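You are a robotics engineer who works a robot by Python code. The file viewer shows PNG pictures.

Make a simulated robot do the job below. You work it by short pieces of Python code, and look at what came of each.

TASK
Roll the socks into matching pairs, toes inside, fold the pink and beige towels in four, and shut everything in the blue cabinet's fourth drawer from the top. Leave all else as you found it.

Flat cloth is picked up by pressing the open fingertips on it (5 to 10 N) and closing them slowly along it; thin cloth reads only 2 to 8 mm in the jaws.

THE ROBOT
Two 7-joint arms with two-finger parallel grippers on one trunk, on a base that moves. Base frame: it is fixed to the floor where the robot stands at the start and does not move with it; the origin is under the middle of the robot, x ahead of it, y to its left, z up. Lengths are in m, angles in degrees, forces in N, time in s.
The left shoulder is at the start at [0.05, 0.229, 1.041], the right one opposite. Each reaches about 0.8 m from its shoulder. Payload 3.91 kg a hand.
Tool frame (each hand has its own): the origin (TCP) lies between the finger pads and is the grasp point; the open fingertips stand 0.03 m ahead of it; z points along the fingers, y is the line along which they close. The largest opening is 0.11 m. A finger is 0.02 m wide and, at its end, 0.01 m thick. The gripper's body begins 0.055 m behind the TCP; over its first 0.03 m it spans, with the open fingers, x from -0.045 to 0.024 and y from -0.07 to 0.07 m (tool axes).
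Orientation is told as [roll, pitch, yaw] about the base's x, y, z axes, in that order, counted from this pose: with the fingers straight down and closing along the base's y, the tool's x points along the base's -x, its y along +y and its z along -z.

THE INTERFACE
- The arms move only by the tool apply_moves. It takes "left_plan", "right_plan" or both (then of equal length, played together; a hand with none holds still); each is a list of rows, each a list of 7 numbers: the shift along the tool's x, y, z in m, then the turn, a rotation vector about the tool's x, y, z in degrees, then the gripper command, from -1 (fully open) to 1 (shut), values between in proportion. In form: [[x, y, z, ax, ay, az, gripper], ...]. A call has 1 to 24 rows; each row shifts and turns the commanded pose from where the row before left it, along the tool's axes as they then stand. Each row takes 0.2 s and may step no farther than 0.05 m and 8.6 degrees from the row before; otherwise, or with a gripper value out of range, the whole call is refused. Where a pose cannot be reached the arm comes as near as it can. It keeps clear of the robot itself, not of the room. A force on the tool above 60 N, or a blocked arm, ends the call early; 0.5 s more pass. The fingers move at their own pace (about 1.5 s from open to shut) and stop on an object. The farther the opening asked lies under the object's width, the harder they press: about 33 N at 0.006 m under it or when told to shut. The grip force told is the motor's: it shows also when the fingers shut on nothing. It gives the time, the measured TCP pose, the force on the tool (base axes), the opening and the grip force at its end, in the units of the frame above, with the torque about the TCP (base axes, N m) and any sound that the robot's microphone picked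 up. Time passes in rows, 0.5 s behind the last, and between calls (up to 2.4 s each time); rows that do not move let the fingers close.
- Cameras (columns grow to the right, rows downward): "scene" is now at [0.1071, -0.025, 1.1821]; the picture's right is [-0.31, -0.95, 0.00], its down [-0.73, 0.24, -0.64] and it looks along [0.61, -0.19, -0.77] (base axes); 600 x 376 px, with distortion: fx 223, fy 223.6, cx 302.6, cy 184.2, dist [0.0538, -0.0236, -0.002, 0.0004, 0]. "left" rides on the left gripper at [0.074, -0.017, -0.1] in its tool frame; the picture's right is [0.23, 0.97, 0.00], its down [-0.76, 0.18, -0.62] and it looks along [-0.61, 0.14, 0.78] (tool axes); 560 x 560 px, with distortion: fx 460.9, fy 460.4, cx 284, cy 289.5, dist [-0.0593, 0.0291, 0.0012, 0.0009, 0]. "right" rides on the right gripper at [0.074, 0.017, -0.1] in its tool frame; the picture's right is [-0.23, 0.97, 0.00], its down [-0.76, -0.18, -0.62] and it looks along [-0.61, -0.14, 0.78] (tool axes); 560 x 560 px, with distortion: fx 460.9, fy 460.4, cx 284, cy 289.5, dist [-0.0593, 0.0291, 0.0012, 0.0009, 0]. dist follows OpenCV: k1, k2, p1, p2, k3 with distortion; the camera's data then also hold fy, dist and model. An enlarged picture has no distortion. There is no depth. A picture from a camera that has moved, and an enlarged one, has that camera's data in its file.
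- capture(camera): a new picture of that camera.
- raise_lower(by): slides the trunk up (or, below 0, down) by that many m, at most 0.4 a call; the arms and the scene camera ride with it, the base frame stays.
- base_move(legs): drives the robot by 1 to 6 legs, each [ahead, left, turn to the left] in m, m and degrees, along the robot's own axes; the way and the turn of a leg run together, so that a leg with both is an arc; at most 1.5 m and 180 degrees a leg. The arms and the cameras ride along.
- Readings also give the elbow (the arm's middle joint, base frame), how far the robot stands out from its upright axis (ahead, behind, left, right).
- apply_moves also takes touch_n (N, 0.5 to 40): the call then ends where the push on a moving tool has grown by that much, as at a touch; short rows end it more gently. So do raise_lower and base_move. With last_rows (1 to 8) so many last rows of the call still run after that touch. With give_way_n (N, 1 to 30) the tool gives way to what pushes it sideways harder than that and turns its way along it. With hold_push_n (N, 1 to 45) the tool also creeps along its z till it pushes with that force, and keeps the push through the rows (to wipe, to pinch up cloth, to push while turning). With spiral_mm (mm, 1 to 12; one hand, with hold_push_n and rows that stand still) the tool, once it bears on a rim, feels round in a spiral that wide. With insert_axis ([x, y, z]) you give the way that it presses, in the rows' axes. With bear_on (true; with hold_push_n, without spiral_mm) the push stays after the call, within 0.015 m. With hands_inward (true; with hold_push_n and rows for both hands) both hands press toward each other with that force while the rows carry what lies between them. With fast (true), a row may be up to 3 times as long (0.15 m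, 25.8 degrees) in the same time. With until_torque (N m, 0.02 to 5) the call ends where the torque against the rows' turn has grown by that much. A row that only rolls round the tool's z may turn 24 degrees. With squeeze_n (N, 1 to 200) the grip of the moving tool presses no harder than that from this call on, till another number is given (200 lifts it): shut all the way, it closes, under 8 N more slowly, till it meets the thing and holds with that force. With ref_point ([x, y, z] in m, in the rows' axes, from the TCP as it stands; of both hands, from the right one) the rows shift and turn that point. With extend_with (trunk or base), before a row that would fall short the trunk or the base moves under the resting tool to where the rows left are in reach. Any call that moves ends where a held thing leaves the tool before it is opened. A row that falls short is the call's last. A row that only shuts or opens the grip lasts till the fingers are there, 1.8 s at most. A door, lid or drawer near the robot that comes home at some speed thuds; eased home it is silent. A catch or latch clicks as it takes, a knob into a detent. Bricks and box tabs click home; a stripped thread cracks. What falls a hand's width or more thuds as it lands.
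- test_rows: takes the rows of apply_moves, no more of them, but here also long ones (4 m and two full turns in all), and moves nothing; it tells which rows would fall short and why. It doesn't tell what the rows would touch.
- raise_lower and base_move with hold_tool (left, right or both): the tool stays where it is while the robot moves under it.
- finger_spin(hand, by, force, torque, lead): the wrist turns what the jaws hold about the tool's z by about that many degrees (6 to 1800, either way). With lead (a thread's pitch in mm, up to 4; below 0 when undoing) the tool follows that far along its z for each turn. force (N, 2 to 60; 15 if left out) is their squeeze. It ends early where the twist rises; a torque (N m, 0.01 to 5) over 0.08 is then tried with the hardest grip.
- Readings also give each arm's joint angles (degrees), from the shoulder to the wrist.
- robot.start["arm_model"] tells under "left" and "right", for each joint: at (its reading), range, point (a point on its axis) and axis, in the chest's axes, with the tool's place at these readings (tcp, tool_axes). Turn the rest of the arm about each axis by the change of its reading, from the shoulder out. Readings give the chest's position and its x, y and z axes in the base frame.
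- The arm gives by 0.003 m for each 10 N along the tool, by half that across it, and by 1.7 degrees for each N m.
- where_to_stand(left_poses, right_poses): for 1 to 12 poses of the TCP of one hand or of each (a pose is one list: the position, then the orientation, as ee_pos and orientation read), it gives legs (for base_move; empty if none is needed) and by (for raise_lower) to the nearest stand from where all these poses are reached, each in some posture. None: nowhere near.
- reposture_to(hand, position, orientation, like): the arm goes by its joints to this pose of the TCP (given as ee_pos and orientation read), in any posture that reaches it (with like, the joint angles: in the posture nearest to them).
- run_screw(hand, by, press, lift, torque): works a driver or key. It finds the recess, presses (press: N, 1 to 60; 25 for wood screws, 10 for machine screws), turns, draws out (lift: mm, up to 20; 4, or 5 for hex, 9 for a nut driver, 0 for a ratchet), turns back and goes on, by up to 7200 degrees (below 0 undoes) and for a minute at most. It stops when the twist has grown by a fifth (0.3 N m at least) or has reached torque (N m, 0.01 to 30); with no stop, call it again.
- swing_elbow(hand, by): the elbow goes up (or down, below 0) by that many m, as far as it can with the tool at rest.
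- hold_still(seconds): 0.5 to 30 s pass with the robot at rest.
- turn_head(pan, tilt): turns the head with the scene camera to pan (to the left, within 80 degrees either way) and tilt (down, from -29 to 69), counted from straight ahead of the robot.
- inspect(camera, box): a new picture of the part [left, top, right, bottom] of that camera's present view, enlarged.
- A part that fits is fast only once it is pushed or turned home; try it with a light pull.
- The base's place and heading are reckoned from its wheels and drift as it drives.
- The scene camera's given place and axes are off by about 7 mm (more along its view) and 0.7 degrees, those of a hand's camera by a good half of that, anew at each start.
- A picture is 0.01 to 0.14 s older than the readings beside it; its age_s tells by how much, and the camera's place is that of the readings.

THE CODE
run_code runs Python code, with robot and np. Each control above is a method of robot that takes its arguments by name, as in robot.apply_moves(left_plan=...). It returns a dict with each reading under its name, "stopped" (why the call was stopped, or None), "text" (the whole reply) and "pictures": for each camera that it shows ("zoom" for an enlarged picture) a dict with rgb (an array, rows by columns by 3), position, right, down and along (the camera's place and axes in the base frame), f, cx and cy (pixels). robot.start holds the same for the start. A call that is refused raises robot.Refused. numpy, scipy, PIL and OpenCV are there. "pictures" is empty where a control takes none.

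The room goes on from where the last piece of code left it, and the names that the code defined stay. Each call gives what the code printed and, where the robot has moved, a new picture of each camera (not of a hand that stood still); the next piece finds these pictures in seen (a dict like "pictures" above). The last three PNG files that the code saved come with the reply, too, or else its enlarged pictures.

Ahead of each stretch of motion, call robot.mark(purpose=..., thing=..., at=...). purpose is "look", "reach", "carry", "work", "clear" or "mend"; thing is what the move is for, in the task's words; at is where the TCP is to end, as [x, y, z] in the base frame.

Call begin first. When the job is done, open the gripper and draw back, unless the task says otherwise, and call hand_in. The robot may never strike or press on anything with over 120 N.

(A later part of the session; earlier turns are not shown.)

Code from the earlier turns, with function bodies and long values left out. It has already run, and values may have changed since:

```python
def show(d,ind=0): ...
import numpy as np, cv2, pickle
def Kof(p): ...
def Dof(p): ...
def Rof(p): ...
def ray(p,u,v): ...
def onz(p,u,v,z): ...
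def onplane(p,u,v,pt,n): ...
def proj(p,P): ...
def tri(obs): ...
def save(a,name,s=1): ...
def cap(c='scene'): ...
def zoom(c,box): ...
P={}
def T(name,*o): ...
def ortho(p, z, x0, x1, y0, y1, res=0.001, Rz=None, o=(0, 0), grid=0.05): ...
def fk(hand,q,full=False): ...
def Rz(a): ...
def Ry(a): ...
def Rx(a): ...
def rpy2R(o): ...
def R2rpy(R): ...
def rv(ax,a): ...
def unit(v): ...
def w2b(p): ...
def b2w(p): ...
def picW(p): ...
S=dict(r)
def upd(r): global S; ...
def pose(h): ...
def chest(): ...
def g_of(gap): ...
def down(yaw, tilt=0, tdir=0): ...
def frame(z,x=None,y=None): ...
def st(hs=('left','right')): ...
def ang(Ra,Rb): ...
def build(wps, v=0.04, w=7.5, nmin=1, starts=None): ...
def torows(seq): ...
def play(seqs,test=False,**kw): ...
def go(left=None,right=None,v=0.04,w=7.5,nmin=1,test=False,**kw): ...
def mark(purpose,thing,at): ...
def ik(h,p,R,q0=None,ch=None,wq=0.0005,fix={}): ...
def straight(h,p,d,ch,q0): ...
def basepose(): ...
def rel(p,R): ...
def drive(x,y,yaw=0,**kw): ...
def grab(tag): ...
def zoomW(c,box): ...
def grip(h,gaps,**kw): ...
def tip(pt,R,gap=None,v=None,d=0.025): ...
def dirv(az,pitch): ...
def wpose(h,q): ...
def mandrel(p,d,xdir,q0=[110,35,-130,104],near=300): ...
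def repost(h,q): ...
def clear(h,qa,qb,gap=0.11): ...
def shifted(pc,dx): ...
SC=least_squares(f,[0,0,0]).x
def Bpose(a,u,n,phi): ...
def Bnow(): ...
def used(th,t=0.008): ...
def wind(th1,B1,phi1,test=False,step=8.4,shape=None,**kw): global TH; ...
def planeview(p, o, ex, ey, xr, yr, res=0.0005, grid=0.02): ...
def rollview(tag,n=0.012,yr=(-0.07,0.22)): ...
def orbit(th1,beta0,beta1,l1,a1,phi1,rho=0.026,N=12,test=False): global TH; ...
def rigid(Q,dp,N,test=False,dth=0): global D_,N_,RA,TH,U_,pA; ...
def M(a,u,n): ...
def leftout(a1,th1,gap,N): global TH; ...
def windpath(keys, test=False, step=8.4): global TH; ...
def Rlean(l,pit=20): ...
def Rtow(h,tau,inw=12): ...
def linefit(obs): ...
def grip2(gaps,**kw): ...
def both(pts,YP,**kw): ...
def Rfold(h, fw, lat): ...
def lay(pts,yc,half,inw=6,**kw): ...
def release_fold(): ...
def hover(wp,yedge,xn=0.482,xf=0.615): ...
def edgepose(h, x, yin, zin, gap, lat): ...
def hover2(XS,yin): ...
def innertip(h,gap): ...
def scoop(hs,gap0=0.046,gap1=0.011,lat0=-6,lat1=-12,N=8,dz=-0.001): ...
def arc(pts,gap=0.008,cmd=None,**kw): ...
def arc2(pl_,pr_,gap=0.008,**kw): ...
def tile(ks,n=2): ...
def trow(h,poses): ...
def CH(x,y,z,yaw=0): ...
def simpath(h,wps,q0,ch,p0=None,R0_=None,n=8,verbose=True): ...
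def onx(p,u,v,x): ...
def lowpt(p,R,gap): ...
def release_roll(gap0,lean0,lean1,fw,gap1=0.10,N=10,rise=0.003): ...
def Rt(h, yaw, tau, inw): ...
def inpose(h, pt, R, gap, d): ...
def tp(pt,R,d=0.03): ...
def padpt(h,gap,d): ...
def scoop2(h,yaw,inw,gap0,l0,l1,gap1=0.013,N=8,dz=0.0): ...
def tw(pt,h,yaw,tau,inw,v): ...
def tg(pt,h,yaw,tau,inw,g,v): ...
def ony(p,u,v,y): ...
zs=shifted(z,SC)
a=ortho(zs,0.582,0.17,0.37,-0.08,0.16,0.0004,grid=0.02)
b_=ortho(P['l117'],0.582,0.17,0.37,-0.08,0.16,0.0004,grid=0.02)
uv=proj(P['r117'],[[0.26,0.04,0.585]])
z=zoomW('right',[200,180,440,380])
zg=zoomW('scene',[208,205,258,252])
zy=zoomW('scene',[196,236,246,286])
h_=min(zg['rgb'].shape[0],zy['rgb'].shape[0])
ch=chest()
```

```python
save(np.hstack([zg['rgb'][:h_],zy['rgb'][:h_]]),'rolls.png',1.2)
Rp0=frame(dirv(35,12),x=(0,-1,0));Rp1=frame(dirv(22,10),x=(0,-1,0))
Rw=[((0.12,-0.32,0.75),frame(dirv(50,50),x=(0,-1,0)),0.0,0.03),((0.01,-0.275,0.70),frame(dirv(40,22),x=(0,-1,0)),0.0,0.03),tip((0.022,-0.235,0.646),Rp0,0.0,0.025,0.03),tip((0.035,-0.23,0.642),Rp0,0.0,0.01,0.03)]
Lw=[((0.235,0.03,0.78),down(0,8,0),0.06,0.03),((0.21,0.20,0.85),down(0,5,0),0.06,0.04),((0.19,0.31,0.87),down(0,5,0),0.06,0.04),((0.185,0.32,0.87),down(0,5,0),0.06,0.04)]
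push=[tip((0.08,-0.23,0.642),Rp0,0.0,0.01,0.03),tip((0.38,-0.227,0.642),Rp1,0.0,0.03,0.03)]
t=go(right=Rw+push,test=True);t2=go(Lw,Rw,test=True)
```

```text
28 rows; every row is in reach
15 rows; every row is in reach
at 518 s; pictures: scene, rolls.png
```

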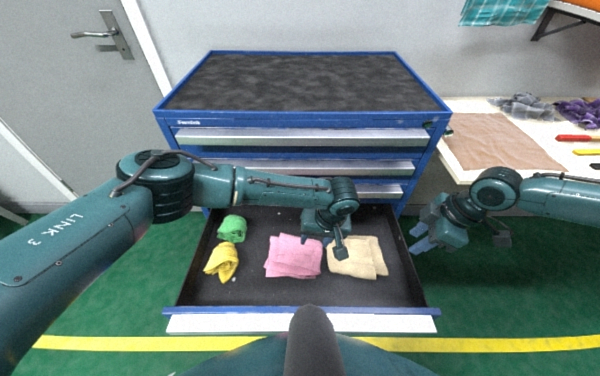

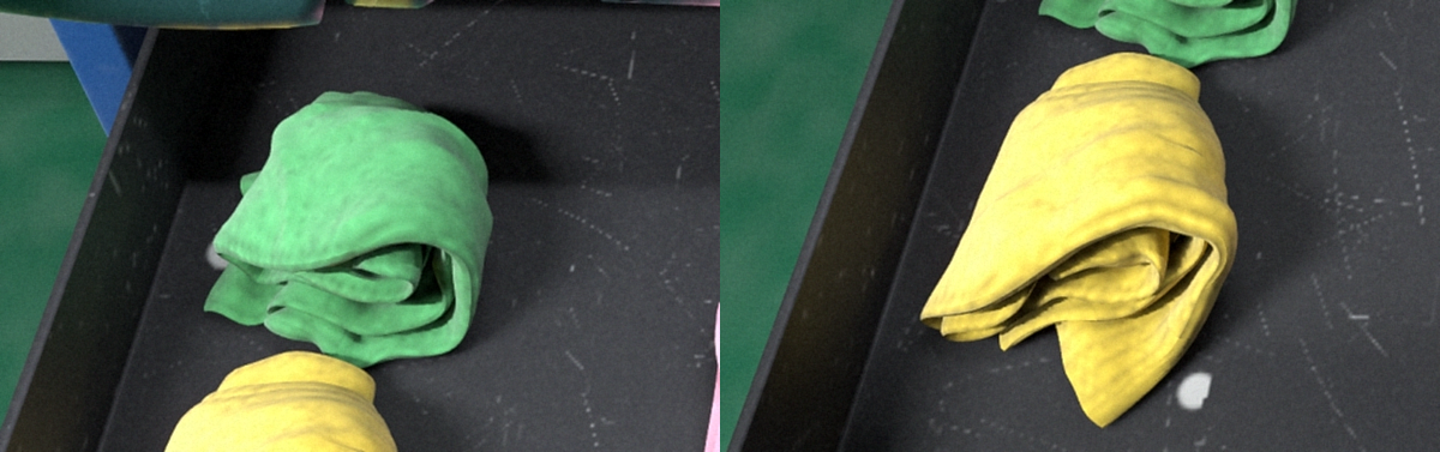

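```python
Rw[2]=tip((0.018,-0.236,0.646),Rp0,0.0,0.025,0.03);Rw[3]=tip((0.03,-0.23,0.642),Rp0,0.0,0.01,0.03)
mark('reach','fourth drawer handle',Rw[-1][0])
go(Lw,Rw);st();grab('118')
z=zoomW('scene',[160,190,450,345]);P['z118']=z;save(z['rgb'],'a.png',2)
```

```text
t 522.8 stopped: None | base [-0.1952 -0.0027] 0.6 chest z 1.0782
left [0.1857 0.3197 0.8715] rpy [ 0.2 -4.8 -0.1] z [ 0.08  0.   -1.  ] F [ 0.  -0.7  0.2] gap 0.0597 gf 0.0 q [93.4, 75.4, -97.3, 121.8, 85.1, -83.0, 46.0] elb [-0.05  0.52  1.08]
right [ 0.0061 -0.2467  0.6485] rpy [-77.8  -7.8 122.9] z [ 0.81  0.55 -0.21] F [ 0.   1.4 -2.2] gap 0.0 gf 25.8 q [-17.0, 66.6, -69.9, 104.0, 61.7, 55.2, -113.5] elb [-0.17 -0.51  0.94]
at 523 s; pictures: scene, right, left, a.png
```

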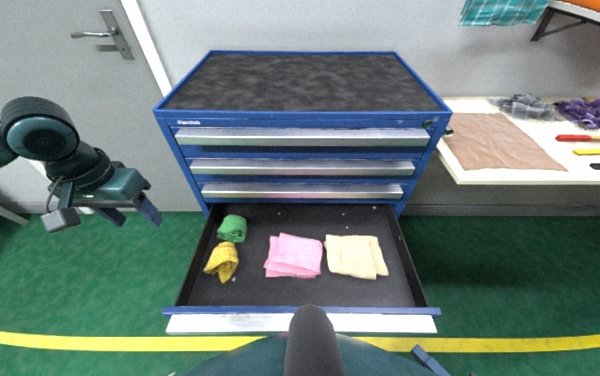

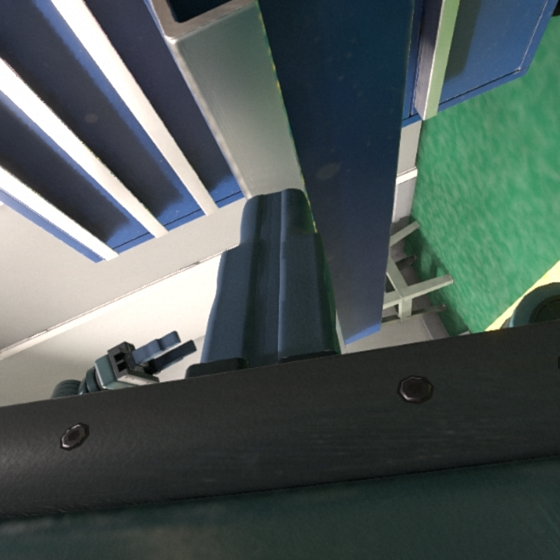

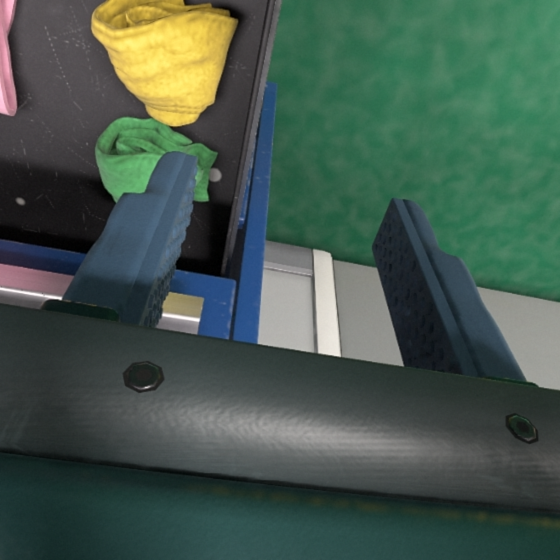

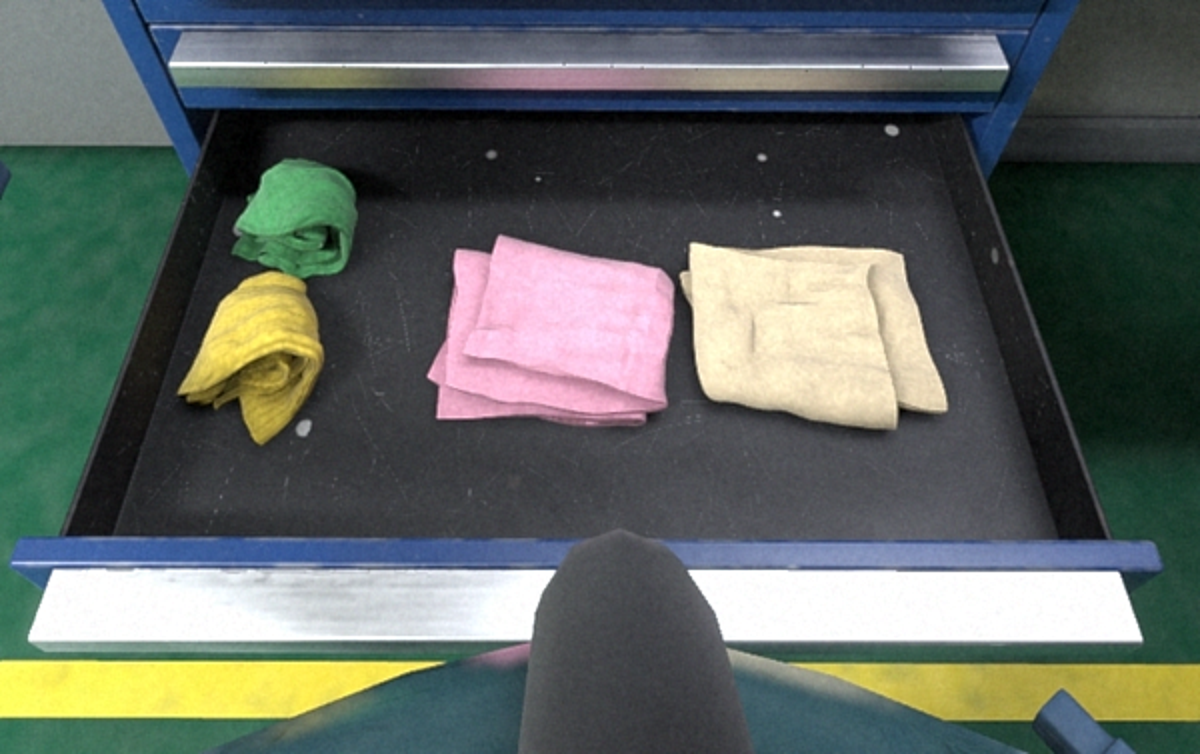

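```python
print([np.round(onx(P['r118'],*uv,0.052),3) for uv in((172,40),(245,190),(262,10),(303,185))])
Rmid=frame(dirv(30,11),x=(0,-1,0))
mark('work','fourth drawer',(0.352,-0.238,0.647))
go(right=[tip((0.058,-0.23,0.642),Rp0,0.0,0.005,0.03),tip((0.08,-0.23,0.642),Rp0,0.0,0.01,0.03),tip((0.20,-0.229,0.642),Rmid,0.0,0.016,0.03),tip((0.215,-0.229,0.642),Rmid,0.0,0.008,0.03)]);st(['right']);grab('119')
z=zoomW('scene',[160,170,450,325]);save(z['rgb'],'a.png',2)
```

```text
[array([ 0.052, -0.29 ,  0.649]), array([ 0.052, -0.222,  0.65 ]), array([ 0.052, -0.287,  0.627]), array([ 0.052, -0.209,  0.63 ])]
t 526.9 stopped: None | base [-0.1952 -0.0028] 0.6 chest z 1.0786
right [ 0.1888 -0.2423  0.6471] rpy [-79.   -6.5 119.2] z [ 0.85  0.5  -0.19] F [-2.6  3.2 -2.2] gap 0.0 gf 25.5 q [2.7, 57.3, -62.0, 94.7, 67.3, 35.0, -106.2] elb [-0.12 -0.49  0.9 ]
at 527 s; pictures: scene, right, a.png
```

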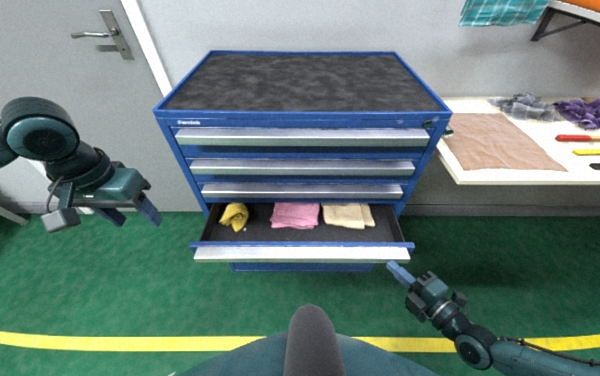

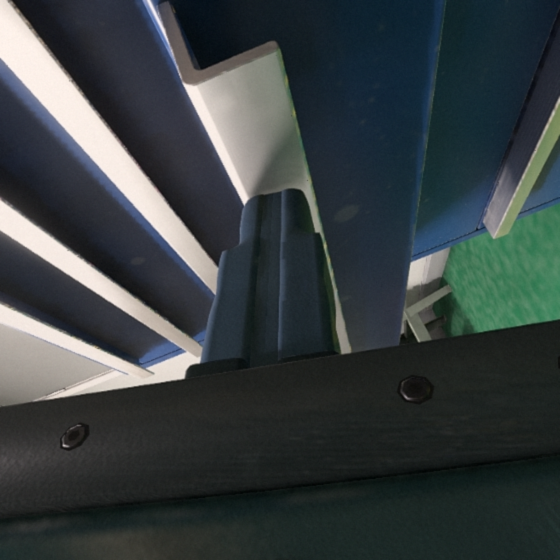

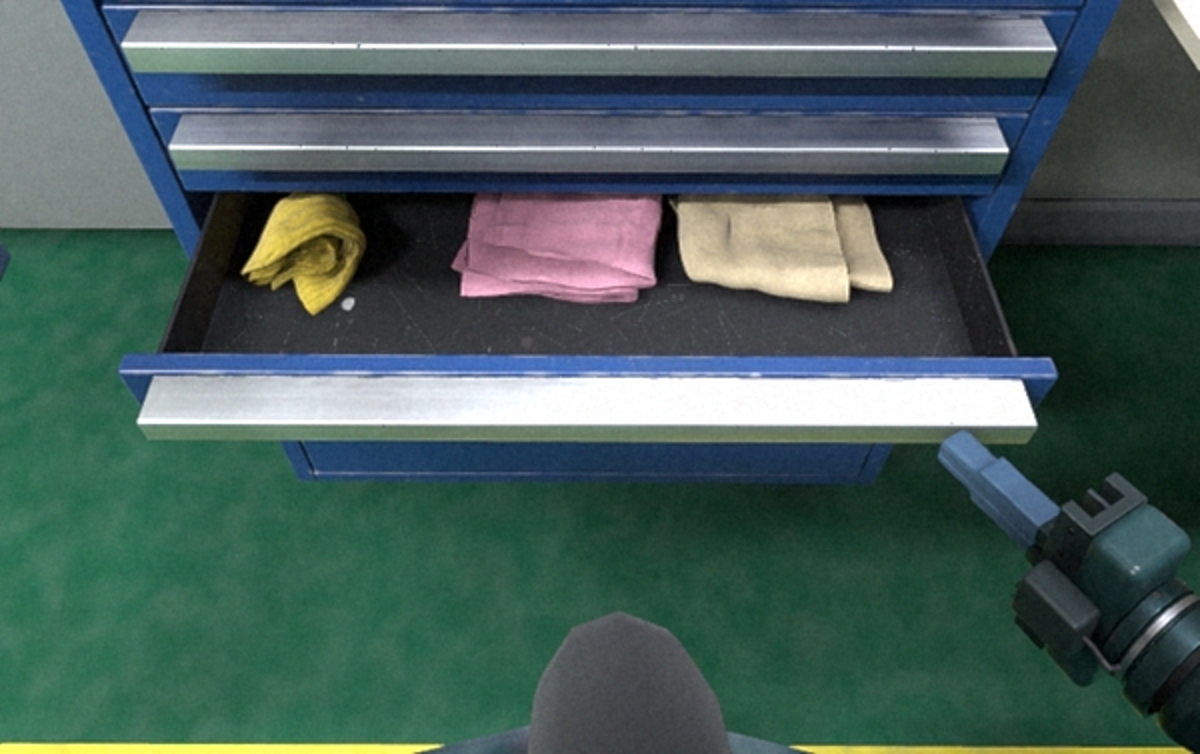

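```python
go(right=[tip((0.23,-0.229,0.6415),Rmid,0.0,0.008,0.03),tip((0.325,-0.227,0.641),frame(dirv(24,10),x=(0,-1,0)),0.0,0.016,0.03),tip((0.34,-0.227,0.641),Rp1,0.0,0.007,0.03)])
go(right=[tip((0.392,-0.226,0.641),Rp1,0.0,0.004,0.03)],touch_n=15);st(['right']);print(S['text'][-400:]);grab('120')
p,R=pose('right');print(p+0.03*R[:,2])
z=zoomW('scene',[170,120,440,290]);P['z120']=z;save(z['rgb'],'a.png',2)
```

```text
STOPPED stopped in row 11 (right hand): the force on the tool changed by as much as was asked; the commanded pose now lies on the row's line, as far along as the tool got
t 532.0 stopped: stopped in row 11 (right hand): the force on the tool changed by as much as was asked; the commanded pose now lies on the row's line, as far along as the tool got | base [-0.195  -0.0028] 0.6 chest z 1.0786
right [ 0.3436 -0.2381  0.6453] rpy [-79.8  -4.  111.2] z [ 0.91  0.37 -0.18] F [-3.2  0.8 -2.1] gap 0.0 gf 25.8 q [19.2, 40.7, -57.4, 73.6, 68.7, 23.4, -105.4] elb [-0.05 -0.42  0.85]
 y, heading: [0.0359, 0.1716, -9.6]
stands out: [0.57, 0.3, 0.59, 0.49]
chest position: [0.0358, 0.1685, 1.0786]
chest axes: [[0.9861, -0.1661, 0.0001], [0.1661, 0.9861, 0.0], [-0.0001, 0.0, 1.0]]
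head pan, tilt: [0.0, 45.0]
heard: click
stopped in row 11 (right hand): the force on the tool changed by as much as was asked; the commanded pose now lies on the row's line, as far along as the tool got
[ 0.371  -0.2271  0.64  ]
at 532 s; pictures: scene, right, a.png
```

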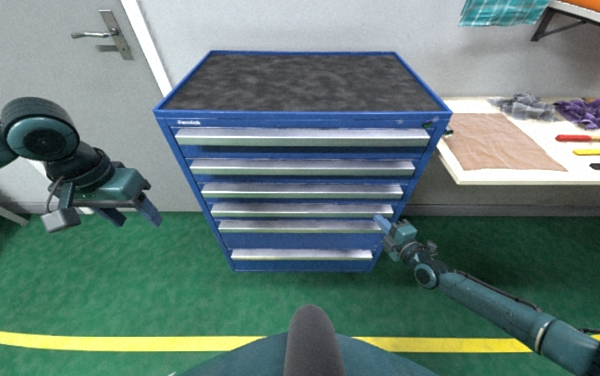

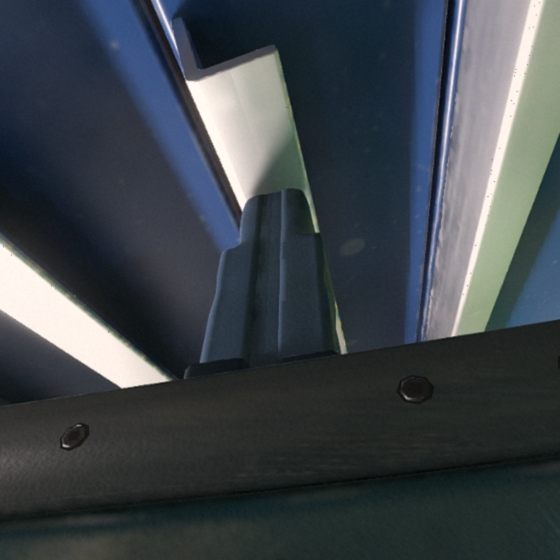

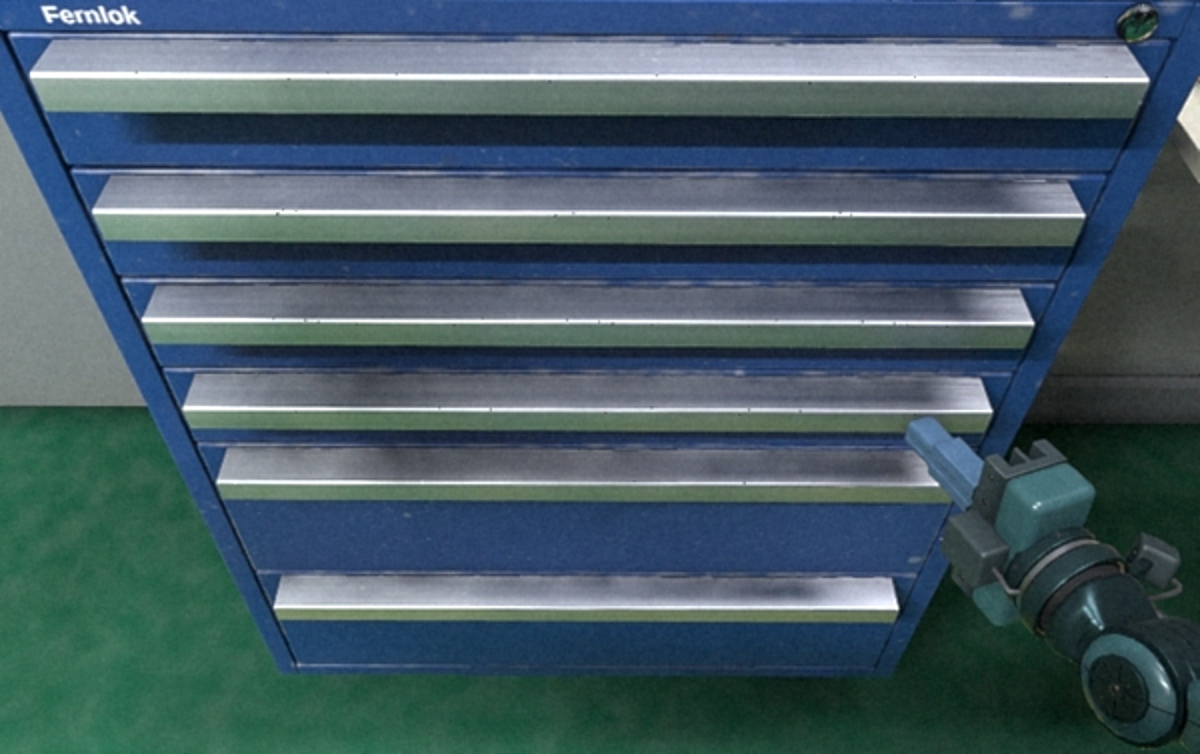

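```python
p,R=pose('right');pl,Rl=pose('left')
mark('clear','fourth drawer',(0.20,-0.30,0.68))
go([(pl,Rl,0.11),(pl,Rl,0.11)],[(p+[-0.04,-0.015,0.005],R,0.0,0.02),((0.20,-0.30,0.68),R,0.11,0.03)]);st();grab('121')
z=zoomW('scene',[290,170,420,270]);a=P['z78']['rgb'];b_=z['rgb']
save(np.hstack([a,b_]),'cmp.png',1.3)
for (r0,r1,nm) in((40,115,'h3'),(122,180,'h4'),(186,228,'h5')):
    A=cv2.cvtColor(a[r0:r1,330:500],cv2.COLOR_RGB2GRAY).astype('f4');B=cv2.cvtColor(b_[r0:r1,330:500],cv2.COLOR_RGB2GRAY).astype('f4')
    print(nm,'bright edge row before/after',r0+A[:,:70].mean(1).argmax(),r0+B[:,:70].mean(1).argmax())
print(P['z78']['position'],z['position'])
save(np.hstack([P['s78']['rgb'],P['s121']['rgb']]),'room.png',1.4)
```

```text
t 534.1 stopped: None | base [-0.1952 -0.0027] 0.6 chest z 1.0785
left [0.1859 0.3198 0.8715] rpy [ 0.2 -4.7 -0. ] z [ 0.08  0.   -1.  ] F [ 0.3 -0.4  0.2] gap 0.1098 gf 0.0 q [93.3, 75.3, -97.3, 121.8, 85.0, -82.9, 46.1] elb [-0.05  0.52  1.08]
right [ 0.2008 -0.2992  0.68  ] rpy [-80.1  -3.6 111.2] z [ 0.91  0.37 -0.17] F [ 0.3  1.5 -1.6] gap 0.1098 gf 0.0 q [-5.9, 62.7, -50.2, 99.5, 75.2, 35.9, -112.3] elb [-0.14 -0.5   0.92]
h3 bright edge row before/after 85 85
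h4 bright edge row before/after 160 160
h5 bright edge row before/after 222 222
[-0.0783 -0.0046  1.2279] [-0.0782 -0.0046  1.228 ]
at 534 s; pictures: scene, right, left, cmp.png, room.png
```

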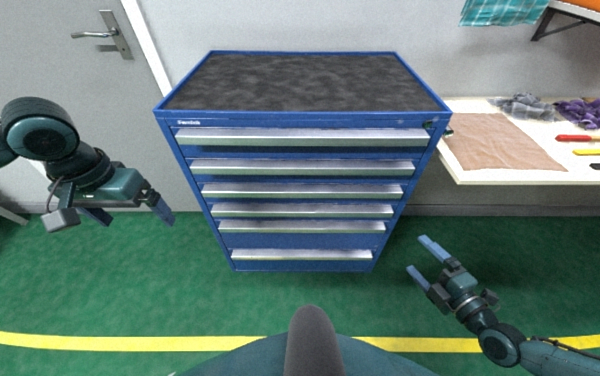

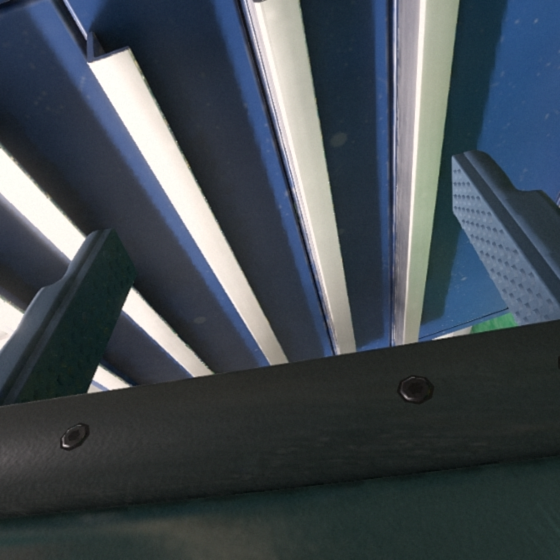

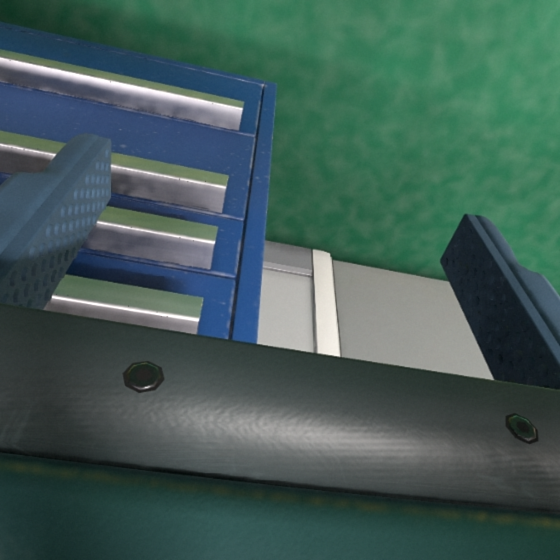

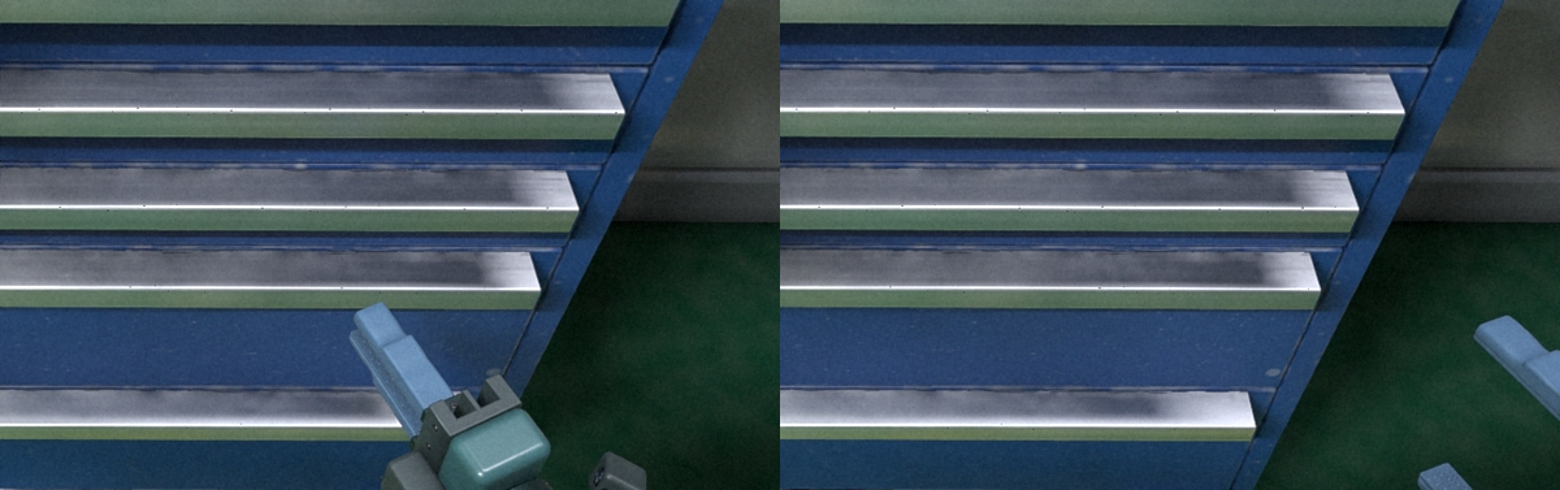

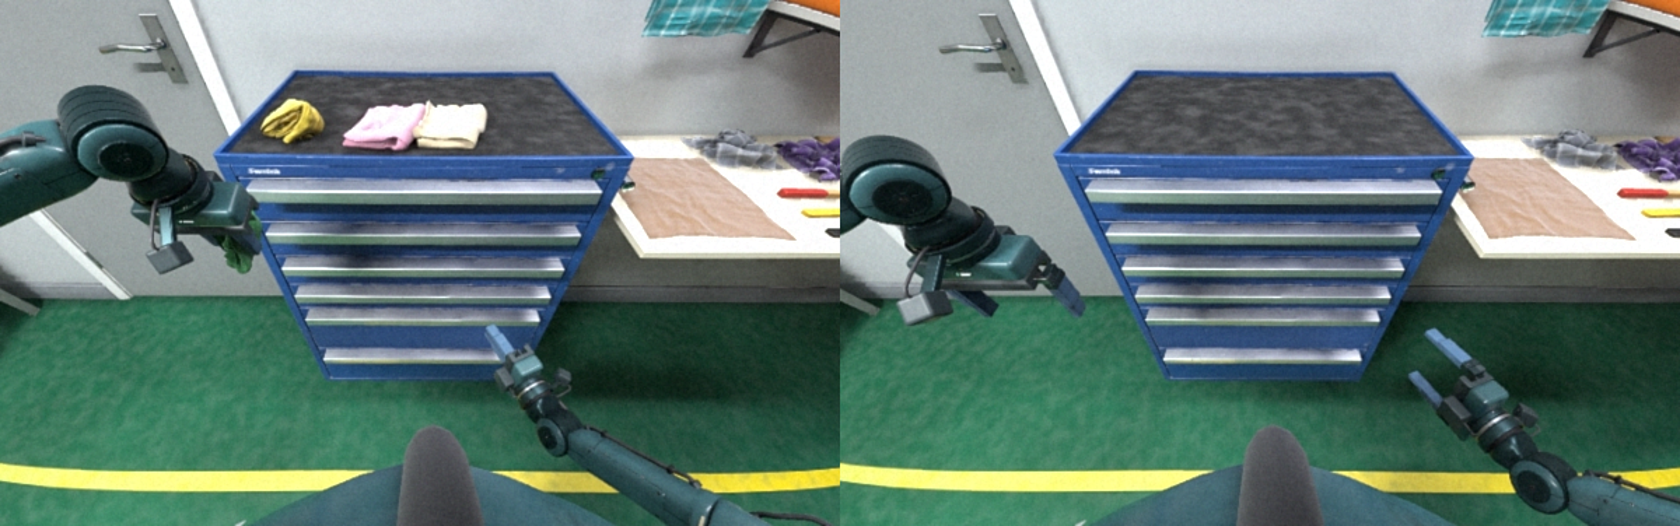

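Request:
hand_in()

```text
Handed in.
```

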